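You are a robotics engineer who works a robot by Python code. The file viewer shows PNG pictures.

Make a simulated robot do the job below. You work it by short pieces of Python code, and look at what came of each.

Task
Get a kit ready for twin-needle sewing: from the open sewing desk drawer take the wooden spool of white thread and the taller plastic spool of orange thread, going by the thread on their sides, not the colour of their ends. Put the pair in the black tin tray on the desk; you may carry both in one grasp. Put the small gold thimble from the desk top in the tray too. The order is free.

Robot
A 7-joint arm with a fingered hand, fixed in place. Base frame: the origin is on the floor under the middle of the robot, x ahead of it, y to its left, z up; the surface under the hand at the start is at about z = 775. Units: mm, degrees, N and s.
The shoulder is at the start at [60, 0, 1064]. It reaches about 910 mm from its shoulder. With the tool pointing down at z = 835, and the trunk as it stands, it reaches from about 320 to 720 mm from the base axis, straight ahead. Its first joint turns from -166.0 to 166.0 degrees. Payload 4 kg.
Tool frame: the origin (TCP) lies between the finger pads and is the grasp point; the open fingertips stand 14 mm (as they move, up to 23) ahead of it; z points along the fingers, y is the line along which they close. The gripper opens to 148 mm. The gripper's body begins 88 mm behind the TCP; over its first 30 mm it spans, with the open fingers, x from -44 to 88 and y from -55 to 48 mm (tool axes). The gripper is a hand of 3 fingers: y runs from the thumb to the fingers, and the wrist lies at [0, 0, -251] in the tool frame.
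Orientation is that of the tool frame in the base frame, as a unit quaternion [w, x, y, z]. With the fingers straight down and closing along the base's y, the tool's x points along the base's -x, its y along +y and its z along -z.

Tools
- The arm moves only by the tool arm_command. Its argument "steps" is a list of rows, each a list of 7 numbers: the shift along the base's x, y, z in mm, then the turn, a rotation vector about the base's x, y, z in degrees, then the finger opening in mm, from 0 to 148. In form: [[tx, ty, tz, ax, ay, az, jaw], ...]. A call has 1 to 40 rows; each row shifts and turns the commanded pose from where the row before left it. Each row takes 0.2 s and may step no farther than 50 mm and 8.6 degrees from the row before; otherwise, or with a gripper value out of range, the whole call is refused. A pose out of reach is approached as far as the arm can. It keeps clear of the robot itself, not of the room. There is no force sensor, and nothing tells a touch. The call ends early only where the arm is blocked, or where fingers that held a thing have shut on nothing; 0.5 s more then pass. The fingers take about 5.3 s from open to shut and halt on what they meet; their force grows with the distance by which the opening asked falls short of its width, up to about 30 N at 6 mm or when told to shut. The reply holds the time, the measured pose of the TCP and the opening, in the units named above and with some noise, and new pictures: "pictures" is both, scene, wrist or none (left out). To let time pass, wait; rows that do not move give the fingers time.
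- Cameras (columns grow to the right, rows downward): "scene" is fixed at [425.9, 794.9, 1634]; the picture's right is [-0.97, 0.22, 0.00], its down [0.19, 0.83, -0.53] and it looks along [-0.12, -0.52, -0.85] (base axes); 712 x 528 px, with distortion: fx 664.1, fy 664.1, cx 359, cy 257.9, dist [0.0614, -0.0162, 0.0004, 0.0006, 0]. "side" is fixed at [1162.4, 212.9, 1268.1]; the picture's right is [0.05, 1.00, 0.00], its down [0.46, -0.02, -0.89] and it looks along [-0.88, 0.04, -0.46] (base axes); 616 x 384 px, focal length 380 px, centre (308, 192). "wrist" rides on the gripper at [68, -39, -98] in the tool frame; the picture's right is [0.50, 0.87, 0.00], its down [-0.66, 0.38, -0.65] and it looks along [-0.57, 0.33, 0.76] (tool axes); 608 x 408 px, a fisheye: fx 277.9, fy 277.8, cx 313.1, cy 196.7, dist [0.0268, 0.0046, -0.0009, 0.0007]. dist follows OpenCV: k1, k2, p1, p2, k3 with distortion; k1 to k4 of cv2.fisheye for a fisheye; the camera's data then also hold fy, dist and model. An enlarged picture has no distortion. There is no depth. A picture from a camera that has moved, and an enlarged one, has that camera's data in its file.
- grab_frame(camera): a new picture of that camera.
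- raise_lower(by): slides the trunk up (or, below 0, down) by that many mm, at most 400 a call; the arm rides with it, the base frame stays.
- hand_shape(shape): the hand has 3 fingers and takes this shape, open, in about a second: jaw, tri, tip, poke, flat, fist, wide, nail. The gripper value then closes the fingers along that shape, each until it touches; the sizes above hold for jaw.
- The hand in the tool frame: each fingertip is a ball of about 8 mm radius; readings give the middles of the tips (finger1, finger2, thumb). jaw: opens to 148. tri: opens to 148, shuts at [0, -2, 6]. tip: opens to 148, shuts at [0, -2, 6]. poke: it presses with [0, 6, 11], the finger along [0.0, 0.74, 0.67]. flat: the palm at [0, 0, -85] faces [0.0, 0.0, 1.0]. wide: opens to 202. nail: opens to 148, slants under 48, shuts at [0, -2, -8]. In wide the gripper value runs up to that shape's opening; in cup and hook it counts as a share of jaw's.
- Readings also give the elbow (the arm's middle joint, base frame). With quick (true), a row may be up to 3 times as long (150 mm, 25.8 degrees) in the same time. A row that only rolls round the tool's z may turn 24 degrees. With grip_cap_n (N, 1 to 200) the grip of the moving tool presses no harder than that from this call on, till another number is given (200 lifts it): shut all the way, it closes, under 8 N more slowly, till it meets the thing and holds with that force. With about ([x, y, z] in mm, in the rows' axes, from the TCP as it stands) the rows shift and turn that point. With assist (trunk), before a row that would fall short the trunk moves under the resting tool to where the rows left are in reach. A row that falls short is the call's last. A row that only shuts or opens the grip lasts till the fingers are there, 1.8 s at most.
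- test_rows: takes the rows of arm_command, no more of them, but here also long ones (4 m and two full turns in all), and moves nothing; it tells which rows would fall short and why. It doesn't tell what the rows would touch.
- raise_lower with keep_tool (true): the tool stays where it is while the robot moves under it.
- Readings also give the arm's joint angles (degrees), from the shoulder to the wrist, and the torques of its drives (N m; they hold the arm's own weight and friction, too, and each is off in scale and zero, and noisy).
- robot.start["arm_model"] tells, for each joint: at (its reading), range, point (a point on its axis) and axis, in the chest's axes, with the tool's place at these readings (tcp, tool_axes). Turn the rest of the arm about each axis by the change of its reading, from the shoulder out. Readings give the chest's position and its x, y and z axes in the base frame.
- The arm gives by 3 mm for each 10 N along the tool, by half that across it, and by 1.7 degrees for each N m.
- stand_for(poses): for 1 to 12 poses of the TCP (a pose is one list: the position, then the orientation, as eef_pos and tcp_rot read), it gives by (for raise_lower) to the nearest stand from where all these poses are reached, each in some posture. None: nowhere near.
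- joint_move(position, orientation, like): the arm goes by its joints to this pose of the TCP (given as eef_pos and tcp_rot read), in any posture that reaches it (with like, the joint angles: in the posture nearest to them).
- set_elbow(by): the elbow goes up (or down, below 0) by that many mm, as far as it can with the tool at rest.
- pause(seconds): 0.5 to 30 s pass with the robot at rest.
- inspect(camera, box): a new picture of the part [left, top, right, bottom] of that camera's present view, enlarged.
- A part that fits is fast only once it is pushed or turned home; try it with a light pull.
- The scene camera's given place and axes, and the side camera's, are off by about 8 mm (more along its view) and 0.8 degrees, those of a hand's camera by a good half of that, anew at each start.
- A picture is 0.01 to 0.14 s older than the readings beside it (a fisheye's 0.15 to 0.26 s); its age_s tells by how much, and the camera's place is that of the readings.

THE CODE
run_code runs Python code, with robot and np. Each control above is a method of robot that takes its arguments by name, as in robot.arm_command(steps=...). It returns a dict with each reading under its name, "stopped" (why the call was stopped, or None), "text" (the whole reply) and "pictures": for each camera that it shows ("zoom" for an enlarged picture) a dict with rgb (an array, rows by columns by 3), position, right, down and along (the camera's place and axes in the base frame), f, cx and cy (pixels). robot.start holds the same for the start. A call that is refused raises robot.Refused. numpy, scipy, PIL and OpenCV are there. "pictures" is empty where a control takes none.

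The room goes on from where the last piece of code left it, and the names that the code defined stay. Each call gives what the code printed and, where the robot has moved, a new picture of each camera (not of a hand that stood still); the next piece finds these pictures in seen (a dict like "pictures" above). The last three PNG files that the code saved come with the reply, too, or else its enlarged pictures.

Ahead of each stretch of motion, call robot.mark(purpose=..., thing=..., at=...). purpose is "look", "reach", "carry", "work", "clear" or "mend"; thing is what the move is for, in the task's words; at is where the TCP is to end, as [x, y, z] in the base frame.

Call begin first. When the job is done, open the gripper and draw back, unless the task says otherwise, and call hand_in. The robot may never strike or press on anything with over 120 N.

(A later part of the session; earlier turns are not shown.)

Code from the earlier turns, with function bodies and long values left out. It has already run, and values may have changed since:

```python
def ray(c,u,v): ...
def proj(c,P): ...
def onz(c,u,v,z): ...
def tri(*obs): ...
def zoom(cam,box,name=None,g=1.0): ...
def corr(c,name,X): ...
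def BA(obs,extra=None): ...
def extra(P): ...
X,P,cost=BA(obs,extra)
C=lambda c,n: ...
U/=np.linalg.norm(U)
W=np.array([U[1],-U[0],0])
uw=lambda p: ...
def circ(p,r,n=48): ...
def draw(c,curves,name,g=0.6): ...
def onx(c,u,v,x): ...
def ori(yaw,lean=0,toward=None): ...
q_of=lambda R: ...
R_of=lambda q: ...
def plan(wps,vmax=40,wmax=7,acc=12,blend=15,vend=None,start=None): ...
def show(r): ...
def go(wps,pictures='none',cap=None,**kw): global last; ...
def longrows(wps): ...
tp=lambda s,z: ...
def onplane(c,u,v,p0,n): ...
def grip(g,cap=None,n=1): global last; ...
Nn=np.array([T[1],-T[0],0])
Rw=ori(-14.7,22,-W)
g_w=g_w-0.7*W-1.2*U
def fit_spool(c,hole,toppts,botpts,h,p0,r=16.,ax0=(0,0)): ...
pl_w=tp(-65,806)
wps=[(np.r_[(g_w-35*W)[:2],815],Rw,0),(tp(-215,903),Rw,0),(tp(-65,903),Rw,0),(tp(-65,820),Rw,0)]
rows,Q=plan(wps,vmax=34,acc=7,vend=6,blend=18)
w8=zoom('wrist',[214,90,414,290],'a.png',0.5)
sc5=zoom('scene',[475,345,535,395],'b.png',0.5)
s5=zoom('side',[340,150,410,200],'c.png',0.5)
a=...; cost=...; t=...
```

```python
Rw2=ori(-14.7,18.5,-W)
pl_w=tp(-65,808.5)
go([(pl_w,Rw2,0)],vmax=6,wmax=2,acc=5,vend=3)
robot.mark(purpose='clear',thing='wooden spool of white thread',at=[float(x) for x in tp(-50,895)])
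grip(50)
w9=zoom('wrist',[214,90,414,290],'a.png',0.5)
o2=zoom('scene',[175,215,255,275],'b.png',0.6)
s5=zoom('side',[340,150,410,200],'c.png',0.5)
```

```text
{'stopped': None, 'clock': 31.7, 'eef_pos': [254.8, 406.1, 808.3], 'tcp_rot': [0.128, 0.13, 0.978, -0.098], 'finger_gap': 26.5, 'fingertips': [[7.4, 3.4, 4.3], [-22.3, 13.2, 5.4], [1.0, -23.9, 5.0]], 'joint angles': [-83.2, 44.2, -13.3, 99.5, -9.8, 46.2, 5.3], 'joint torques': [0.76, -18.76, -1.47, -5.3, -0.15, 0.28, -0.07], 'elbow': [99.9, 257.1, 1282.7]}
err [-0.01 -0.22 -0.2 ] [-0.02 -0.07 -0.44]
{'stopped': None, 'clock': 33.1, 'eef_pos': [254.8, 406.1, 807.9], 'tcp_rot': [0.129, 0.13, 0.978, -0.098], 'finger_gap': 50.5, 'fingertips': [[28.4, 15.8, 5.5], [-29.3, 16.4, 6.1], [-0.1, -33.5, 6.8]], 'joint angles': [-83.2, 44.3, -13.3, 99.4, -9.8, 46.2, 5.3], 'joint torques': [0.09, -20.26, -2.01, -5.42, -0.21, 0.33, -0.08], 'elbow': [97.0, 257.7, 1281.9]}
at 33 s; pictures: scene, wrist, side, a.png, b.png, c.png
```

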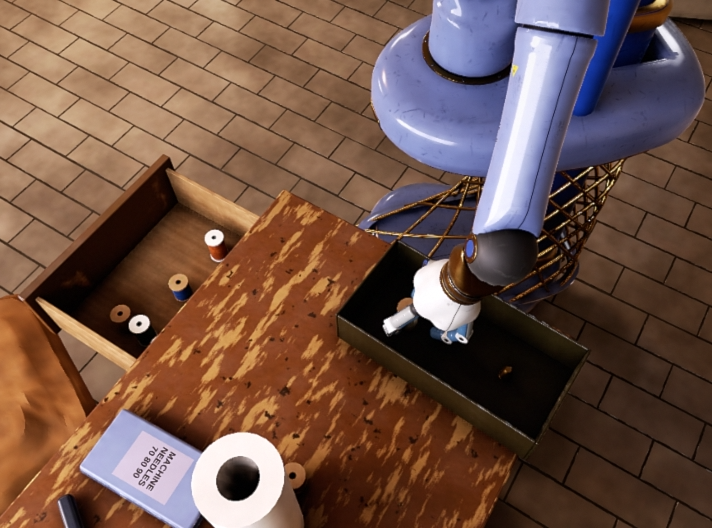

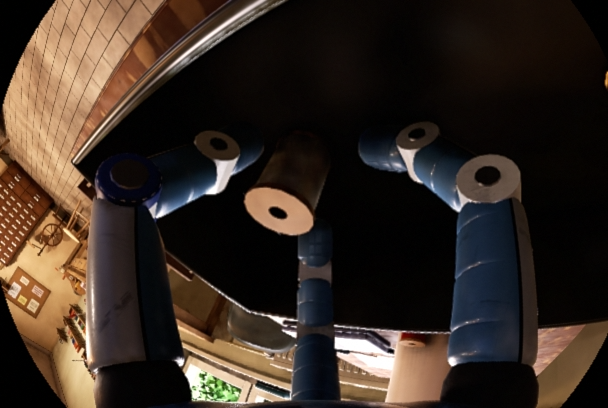

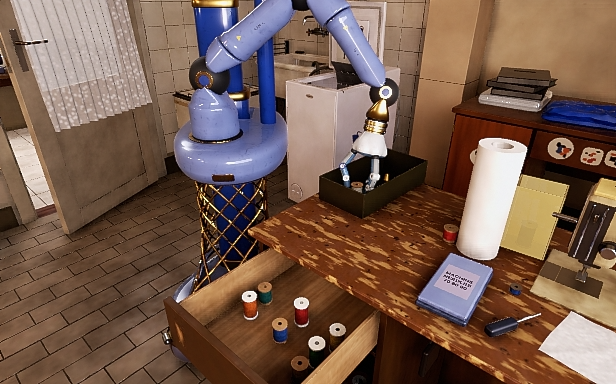

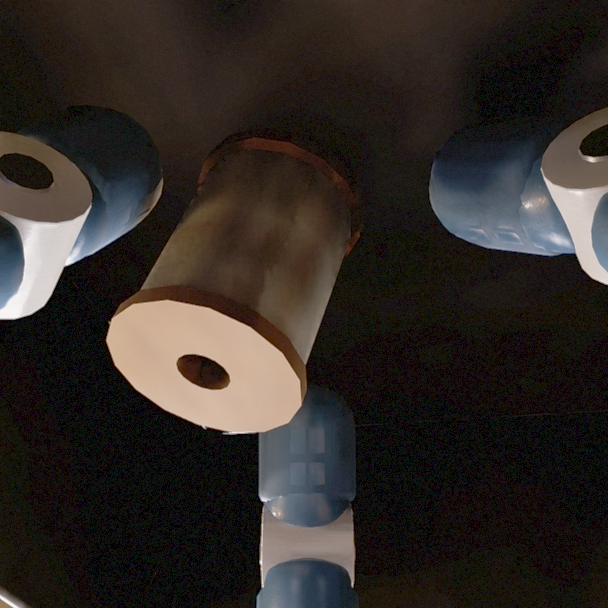

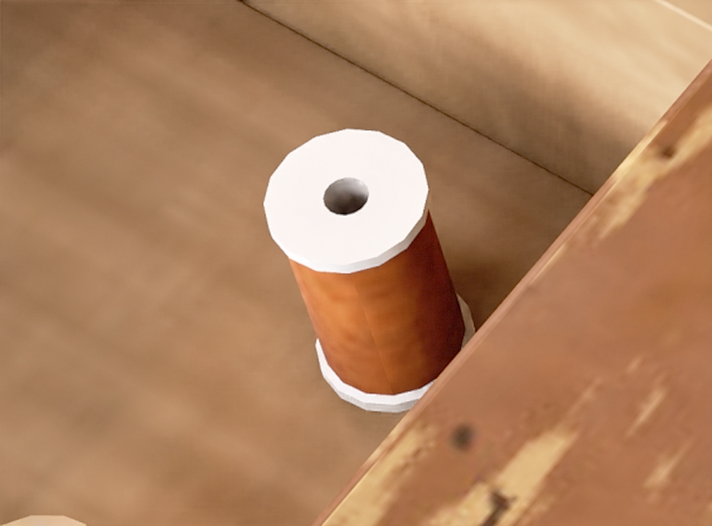

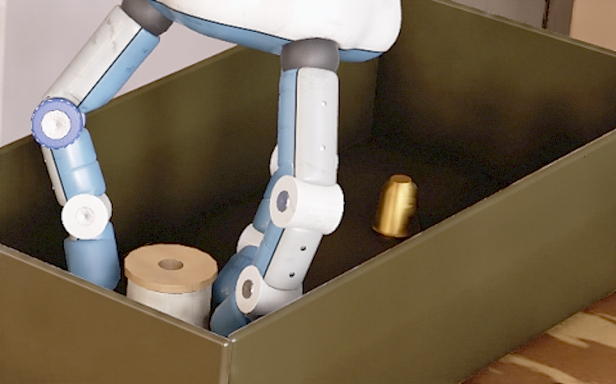

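```python
co2=C(o2,'scene')
print(onz(co2,346,196,687.6),[uw(onz(co2,u,v,632.5)) for u,v in[(240,0),(592,193)]])
og=P['orange'].copy()
Ro=ori(23,7,U);zo=Ro.apply([0,0,1])
g_o=np.r_[og[:2],670]-6*zo
hov=g_o+[0,0,48]+6*U
wps=[(tp(-55,850),Rw2,50),(tp(-62,898),Rw2,50),(tp(-215,893),ori(0,9,-W),46),(np.r_[hov[:2],835]+8*W,Ro,46),(hov,Ro,46)]
rows,Q=plan(wps,vmax=38,acc=8,vend=7,blend=15)
t=robot.test_rows(steps=rows)['text'];print(len(rows),t)
assert 'every row is in reach' in t
robot.mark(purpose='reach',thing='plastic spool of orange thread',at=[float(x) for x in g_o])
go(wps,vmax=38,acc=8,vend=7,blend=15)
w10=zoom('wrist',[254,50,474,230],'b.png',0.6)
s6=zoom('side',[200,235,310,335],'c.png',0.7)
```

```text
[529.16 122.01 687.6 ] [array([407.83, 372.62, 632.5 ]), array([407.88, 279.32, 632.5 ])]
21 every row is in reach
fingertips at the last pose, as now bent (base frame): [[501.0, 130.0, 721.0], [554.0, 153.0, 715.0], [546.0, 96.0, 720.0]]
{'stopped': None, 'clock': 37.8, 'eef_pos': [533.7, 126.5, 724.0], 'tcp_rot': [-0.052, -0.197, 0.978, -0.036], 'finger_gap': 45.2, 'fingertips': [[27.6, 16.0, 5.7], [-26.8, 14.6, 5.9], [-0.1, -30.7, 6.9]], 'joint angles': [-18.2, 56.9, -2.1, 88.3, -2.7, 41.0, -93.6], 'joint torques': [-0.15, -21.69, -0.55, -5.57, -0.17, 0.15, -0.03], 'elbow': [348.1, 92.1, 1217.1]}
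err [-0.29 -0.37  0.04] [-0.27  0.09 -0.21]
at 38 s; pictures: scene, wrist, side, b.png, c.png
```

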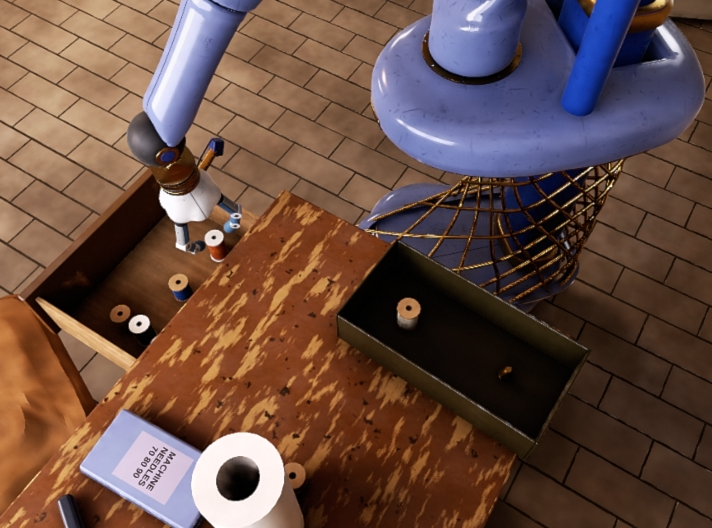

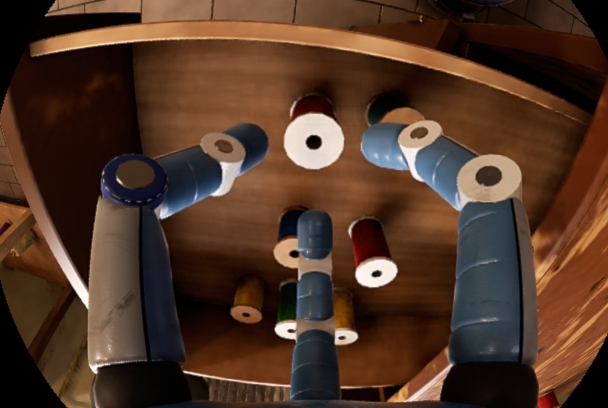

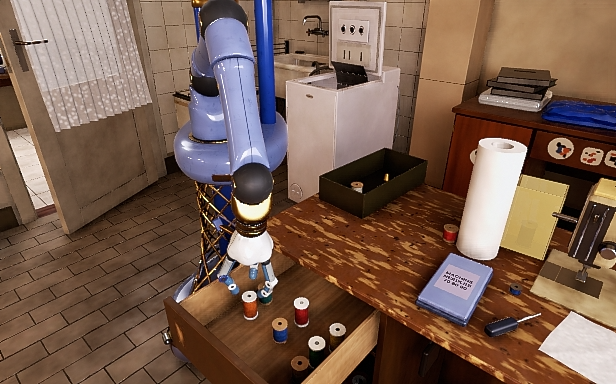

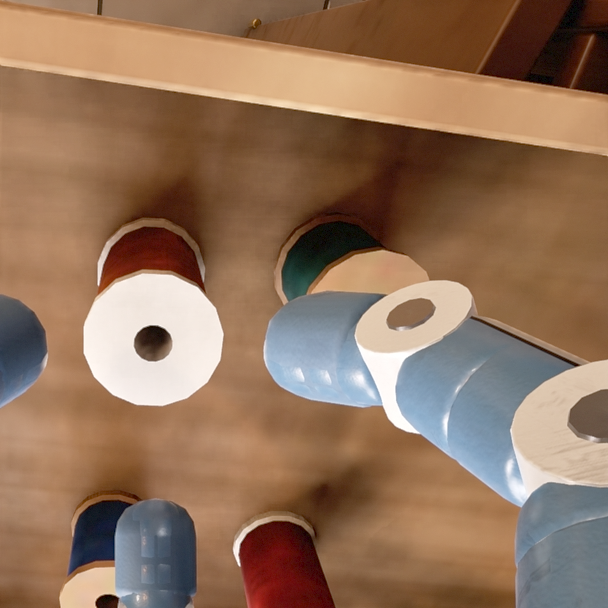

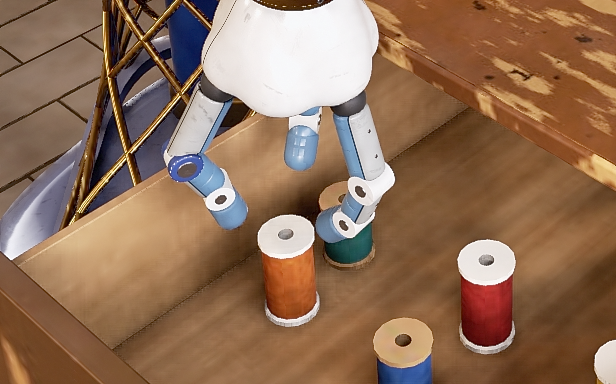

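```python
c10=C(w10,'wrist')
p=onz(c10,153,343,687.7);print(p,uw(p),uw(og))
print('teal',onz(c10,334,268,635),'orange foot',onz(c10,151,271,635), 'wall',uw(onz(c10,300,110,731.2)))
assert np.linalg.norm(p-og)<5
Ro=ori(23,4,U);zo=Ro.apply([0,0,1])
g_o=np.r_[og[:2],670]-6*zo-0.5*U
go([(g_o+[0,0,28],Ro,46),(g_o,Ro,46)],vmax=12,acc=6,vend=4,blend=5)
w11=zoom('wrist',[234,80,434,280],'b.png',0.6)
s6=zoom('side',[215,265,295,330],'c.png',0.7)
```

```text
[530.29 119.07 687.7 ] [457.52 293.37 687.7 ] [458.93 290.52 687.75]
teal [485.94 150.93 635.  ] orange foot [529.51 118.28 635.  ] wall [405.87 281.27 731.2 ]
{'stopped': None, 'clock': 39.7, 'eef_pos': [529.1, 121.2, 674.8], 'tcp_rot': [-0.029, -0.198, 0.98, -0.022], 'finger_gap': 45.2, 'fingertips': [[27.6, 16.0, 5.7], [-26.8, 14.6, 5.9], [-0.1, -30.7, 6.9]], 'joint angles': [-17.0, 61.4, -2.0, 90.1, -0.7, 31.9, -96.1], 'joint torques': [-0.05, -21.83, -0.33, -5.0, -0.12, 0.06, -0.04], 'elbow': [358.3, 89.0, 1191.8]}
err [-0.1  -0.83 -1.19] [-0.29 -0.06 -0.15]
at 40 s; pictures: scene, wrist, side, b.png, c.png
```

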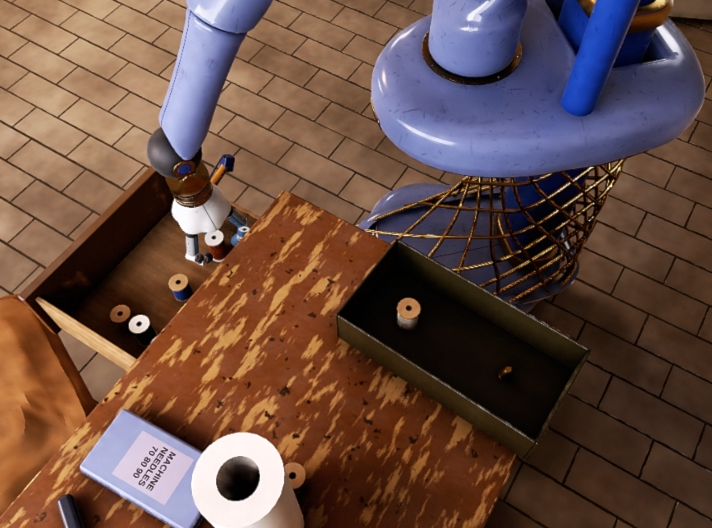

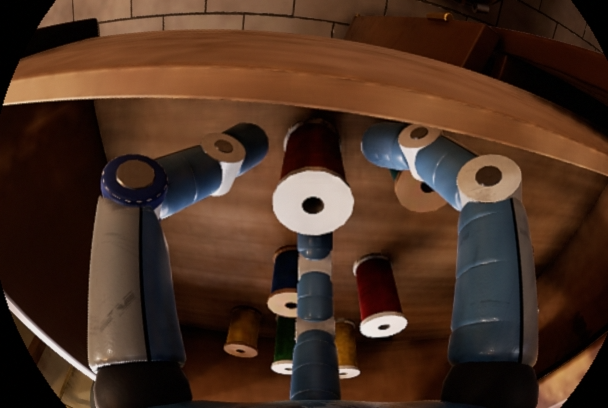

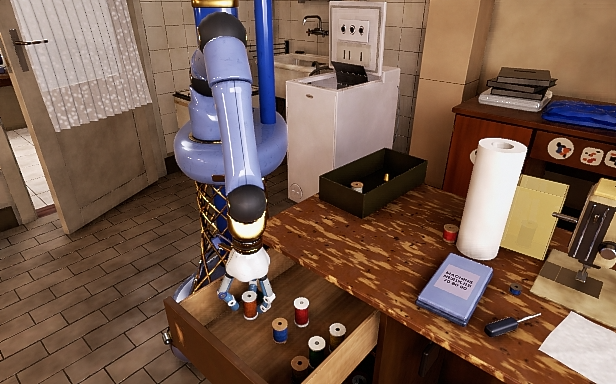

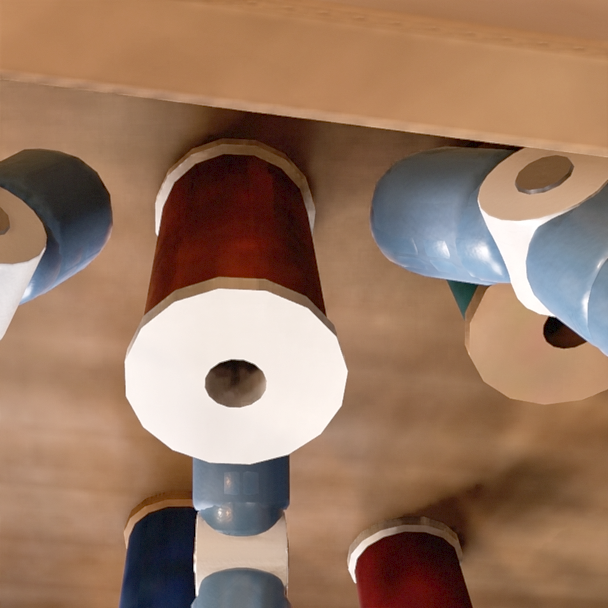

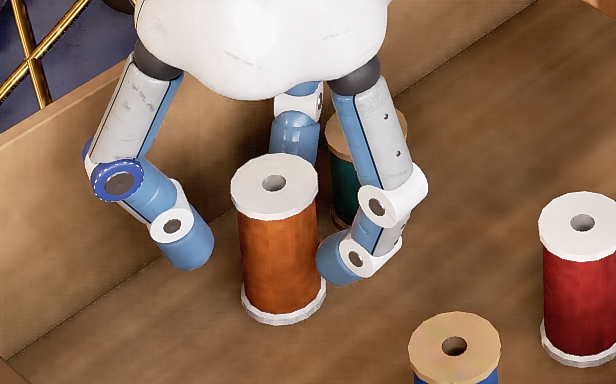

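```python
grip(21,cap=10,n=2)
w12=zoom('wrist',[234,80,434,280],'b.png',0.6)
s7=zoom('side',[215,265,295,330],'c.png',0.7)
```

```text
{'stopped': None, 'clock': 40.9, 'eef_pos': [529.3, 121.4, 674.4], 'tcp_rot': [-0.029, -0.198, 0.98, -0.022], 'finger_gap': 28.3, 'fingertips': [[17.8, 9.7, 5.8], [-19.3, 10.7, 5.5], [0.2, -20.9, 6.3]], 'joint angles': [-17.0, 61.5, -2.0, 90.0, -0.7, 31.9, -96.1], 'joint torques': [0.02, -22.48, -0.5, -4.52, -0.15, 0.16, -0.08], 'elbow': [358.3, 89.0, 1191.8]}
at 41 s; pictures: scene, wrist, side, b.png, c.png
```

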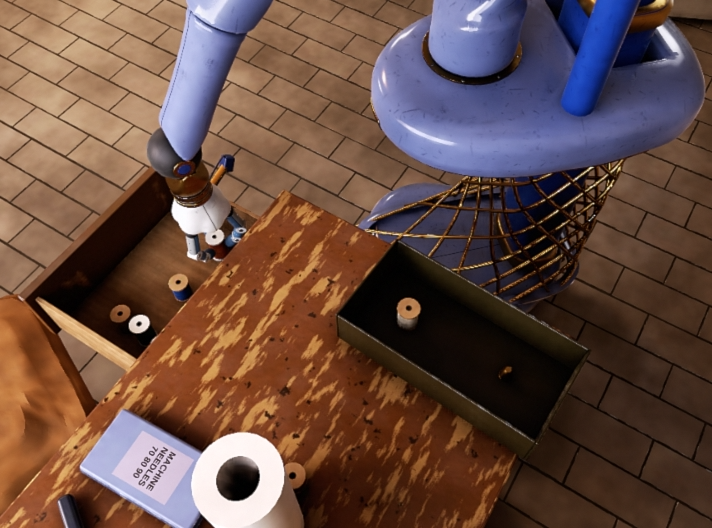

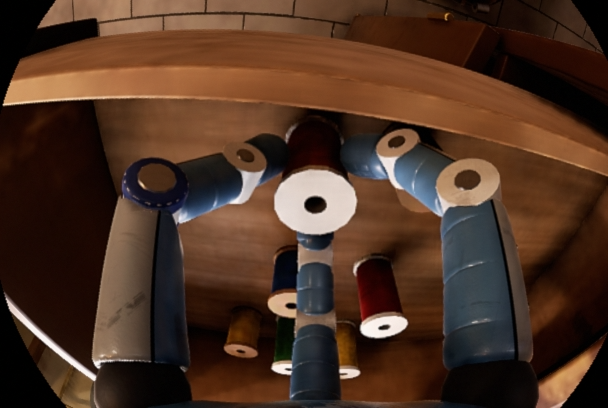

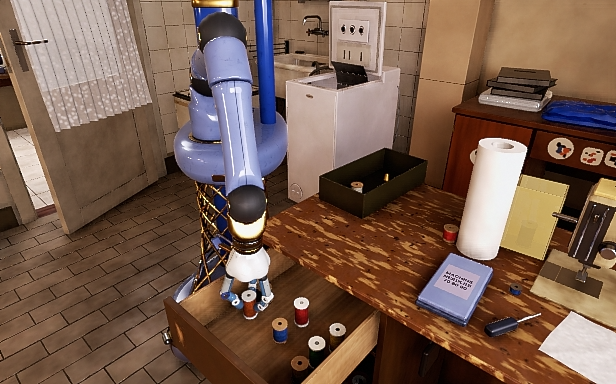

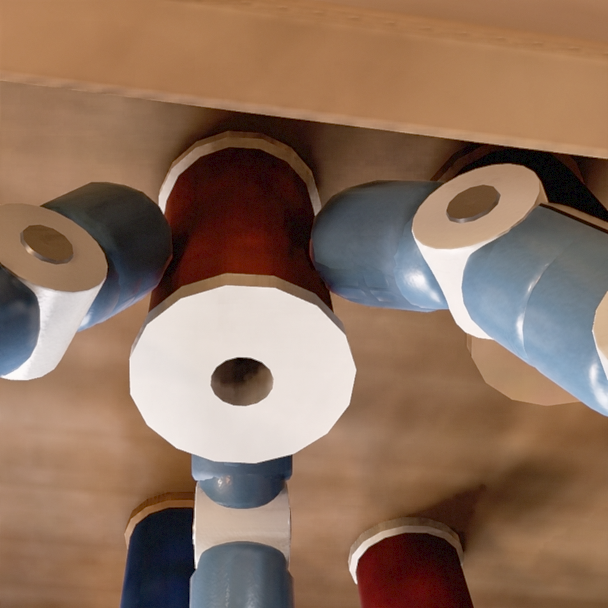

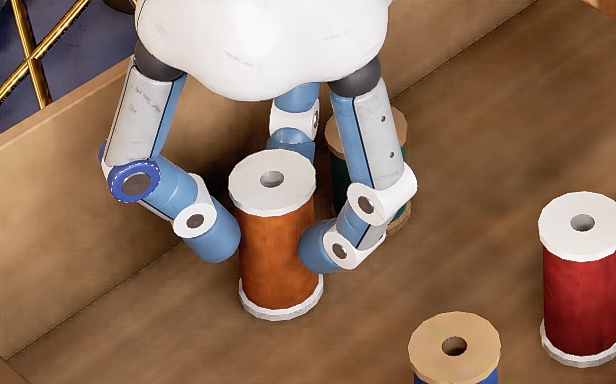

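```python
pl_o=tp(0,821)-3*Nn
robot.mark(purpose='carry',thing='plastic spool of orange thread',at=[float(x) for x in pl_o])
wps=[(np.r_[g_o[:2],825]+8*U,Ro,21),(tp(-215,915),Ro,21),(np.r_[pl_o[:2],915],Ro,21),(pl_o+[0,0,10],Ro,21)]
rows,Q=plan(wps,vmax=36,acc=7,vend=6,blend=18)
t=robot.test_rows(steps=rows)['text'];print(len(rows),t)
assert 'every row is in reach' in t
go(wps,vmax=36,acc=7,vend=6,blend=18)
w13=zoom('wrist',[234,80,434,280],'b.png',0.6)
s8=zoom('side',[340,150,410,200],'c.png',0.5)
```

```text
25 every row is in reach
fingertips at the last pose, as now bent (base frame): [[189.0, 455.0, 827.0], [222.0, 470.0, 826.0], [217.0, 433.0, 827.0]]
{'stopped': None, 'clock': 46.3, 'eef_pos': [210.4, 451.4, 832.8], 'tcp_rot': [-0.029, -0.197, 0.98, -0.022], 'finger_gap': 28.4, 'fingertips': [[17.7, 10.3, 4.8], [-18.1, 11.2, 4.9], [0.1, -21.1, 4.8]], 'joint angles': [-66.2, 40.7, 6.2, 96.8, -3.4, 46.4, -39.2], 'joint torques': [-0.83, -20.77, 1.03, -6.0, -0.06, 0.15, -0.04], 'elbow': [155.9, 227.5, 1292.3]}
err [ 1.18 -1.35  1.8 ] [-0.29 -0.07 -0.26]
at 46 s; pictures: scene, wrist, side, b.png, c.png
```

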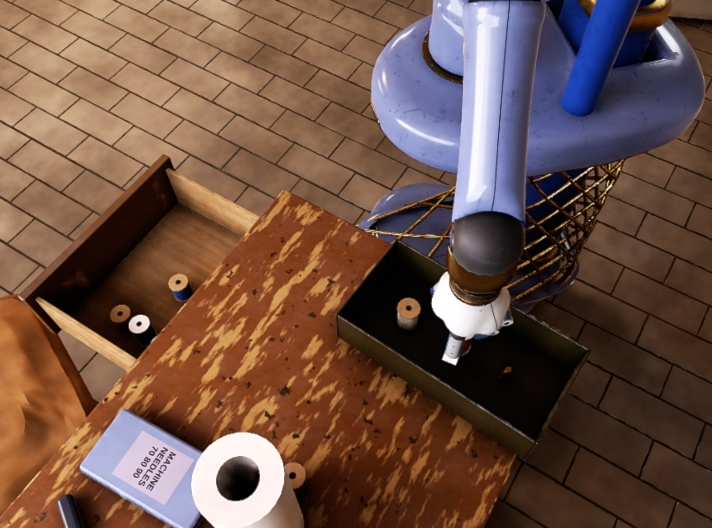

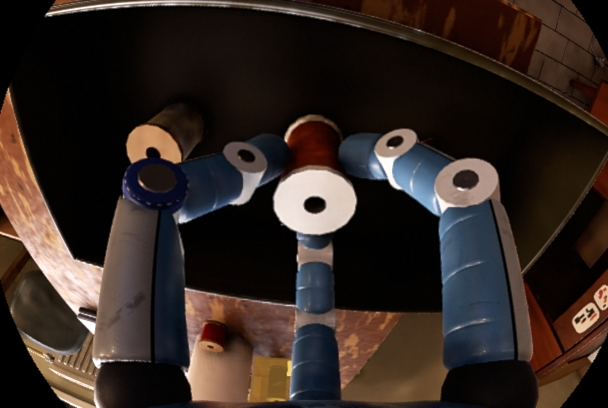

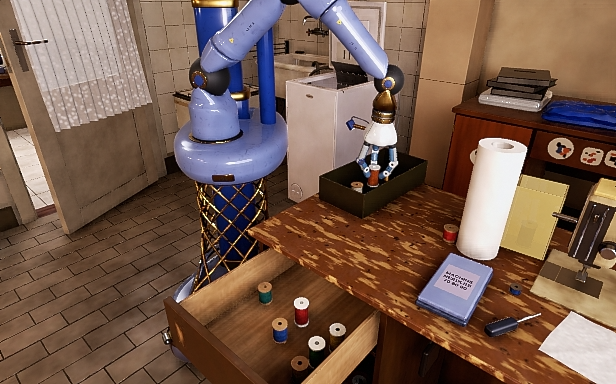

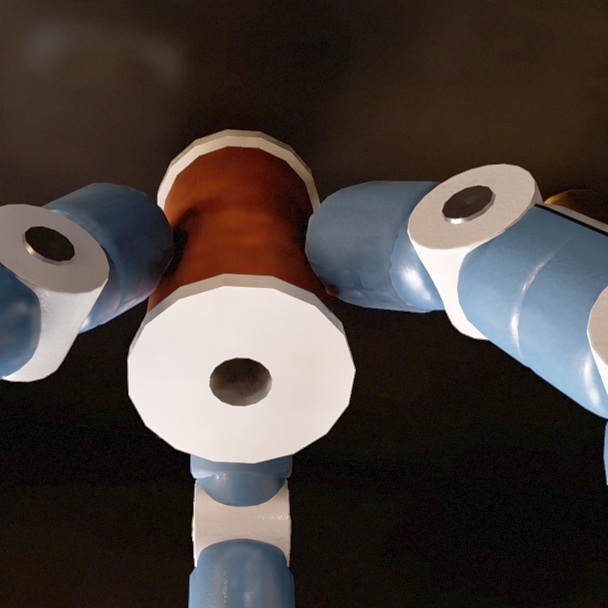

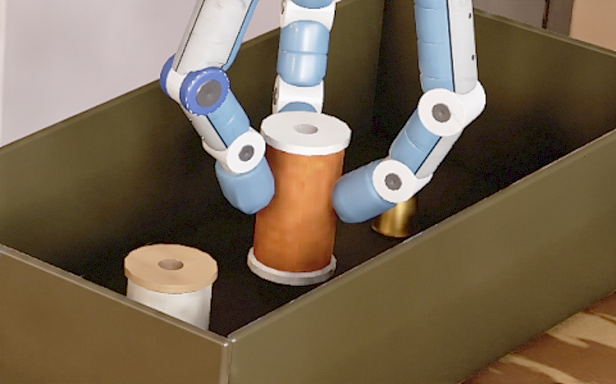

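```python
Ro2=ori(23,3,U)
go([(pl_o+[0,0,-0.7],Ro2,21)],vmax=6,wmax=2,acc=5,vend=3)
robot.mark(purpose='clear',thing='plastic spool of orange thread',at=[float(pl_o[0]),float(pl_o[1]),1000.])
grip(50)
w14=zoom('wrist',[234,80,434,280],'b.png',0.6)
s8=zoom('side',[340,150,410,200],'c.png',0.5)
```

```text
{'stopped': None, 'clock': 47.6, 'eef_pos': [210.0, 452.2, 822.0], 'tcp_rot': [-0.021, -0.197, 0.98, -0.015], 'finger_gap': 28.4, 'fingertips': [[17.7, 10.3, 4.8], [-18.1, 11.2, 4.9], [0.1, -21.1, 4.8]], 'joint angles': [-66.7, 41.1, 5.9, 98.3, -3.9, 43.5, -38.5], 'joint torques': [0.18, -19.44, 0.74, -6.19, -0.14, 0.02, -0.01], 'elbow': [158.1, 231.0, 1293.1]}
err [ 0.78 -0.55  1.7 ] [-0.04 -0.1  -0.27]
{'stopped': None, 'clock': 48.9, 'eef_pos': [210.0, 452.3, 821.6], 'tcp_rot': [-0.021, -0.197, 0.98, -0.015], 'finger_gap': 50.1, 'fingertips': [[27.8, 15.8, 5.6], [-27.7, 16.3, 6.6], [0.9, -32.6, 5.9]], 'joint angles': [-66.8, 41.1, 5.9, 98.3, -3.9, 43.5, -38.5], 'joint torques': [0.08, -19.79, 0.81, -5.99, -0.05, 0.14, -0.09], 'elbow': [158.1, 231.0, 1293.1]}
at 49 s; pictures: scene, wrist, side, b.png, c.png
```

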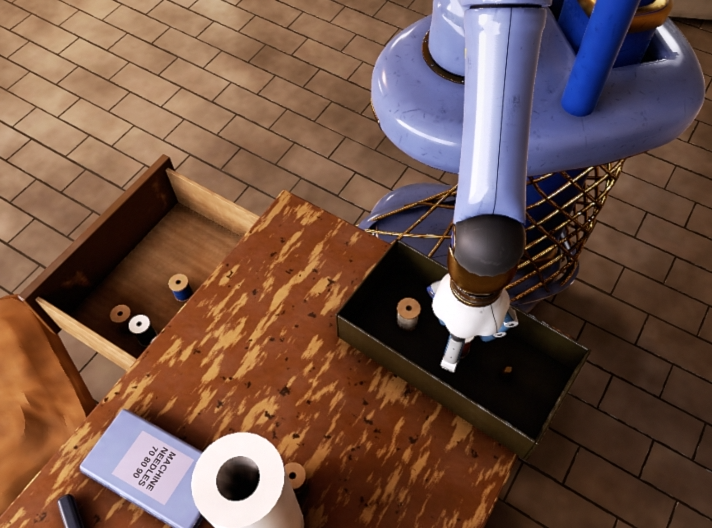

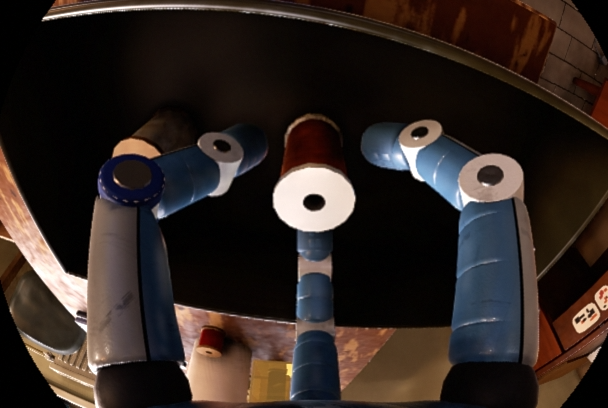

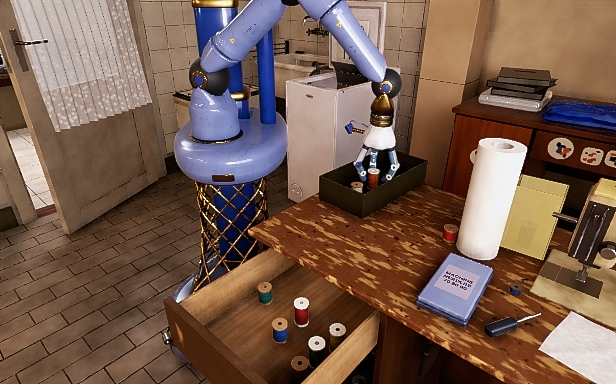

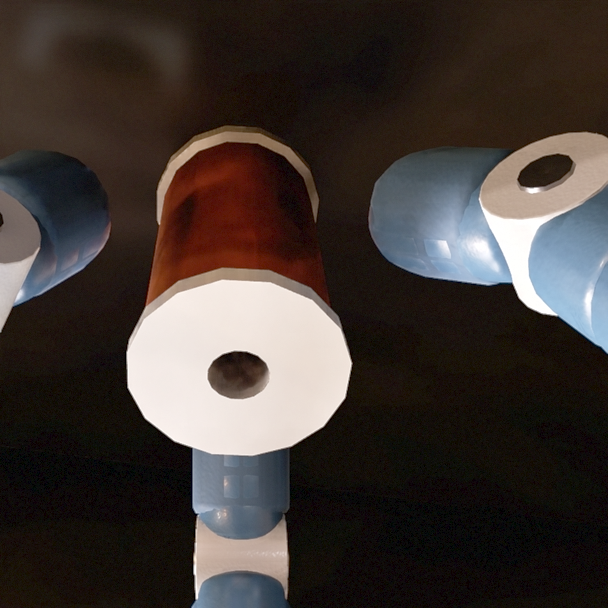

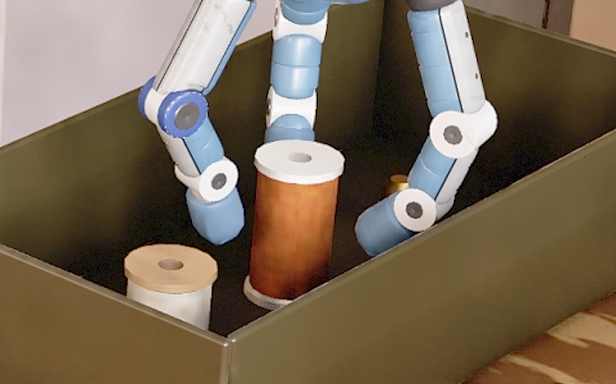

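```python
go([(np.r_[pl_o[:2],875],Ro2,50),(np.r_[pl_o[:2],1000],Ro2,90)],vmax=28,acc=8,vend=8,blend=5)
f1=zoom('scene',[320,230,600,470],'a.png',0.6)
f2=zoom('side',[220,265,370,384],'b.png',1)
f3=zoom('side',[300,135,444,225],'c.png',0.6)
```

```text
{'stopped': None, 'clock': 51.3, 'eef_pos': [211.0, 451.5, 1002.0], 'tcp_rot': [-0.02, -0.197, 0.98, -0.014], 'finger_gap': 89.0, 'fingertips': [[45.1, 26.1, 5.7], [-45.2, 26.0, 6.1], [-0.6, -53.0, 6.7]], 'joint angles': [-66.0, 25.5, 6.6, 88.9, -1.7, 68.4, -40.0], 'joint torques': [-0.53, -18.16, 0.72, -7.36, -0.07, 0.27, -0.08], 'elbow': [128.1, 162.5, 1350.9]}
err [ 1.78 -1.25  2.  ] [ 0.1  -0.19 -0.27]
at 51 s; pictures: scene, wrist, side, a.png, b.png, c.png
```

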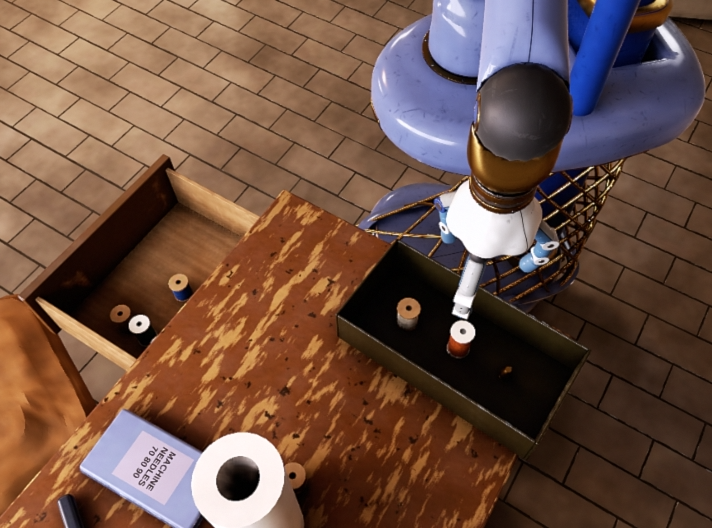

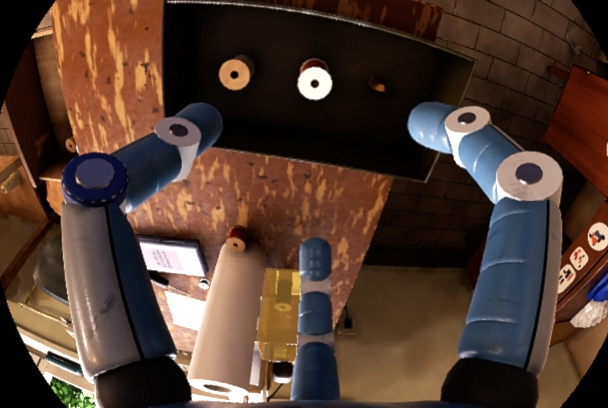

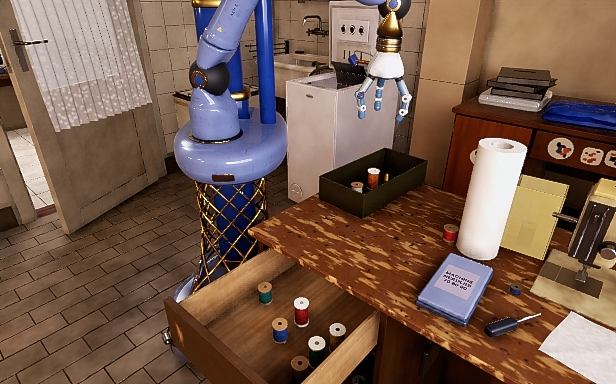

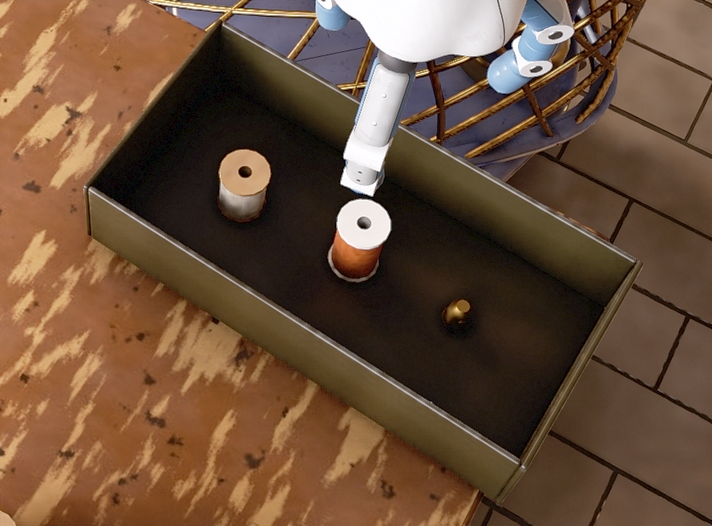

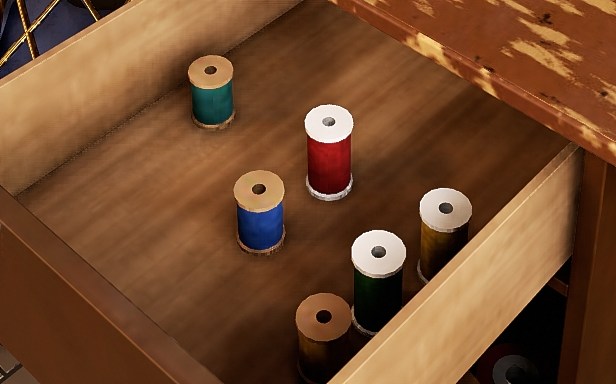

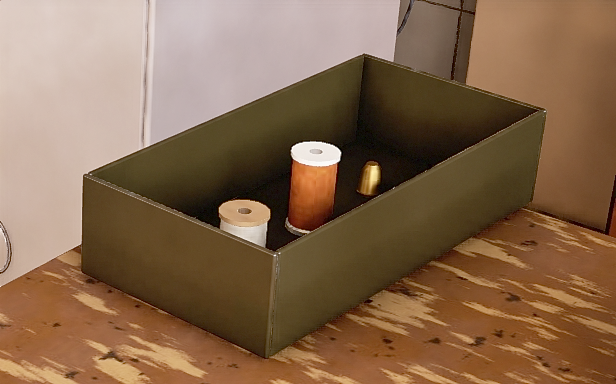

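Request:
hand_in()

```text
Handed in.
```

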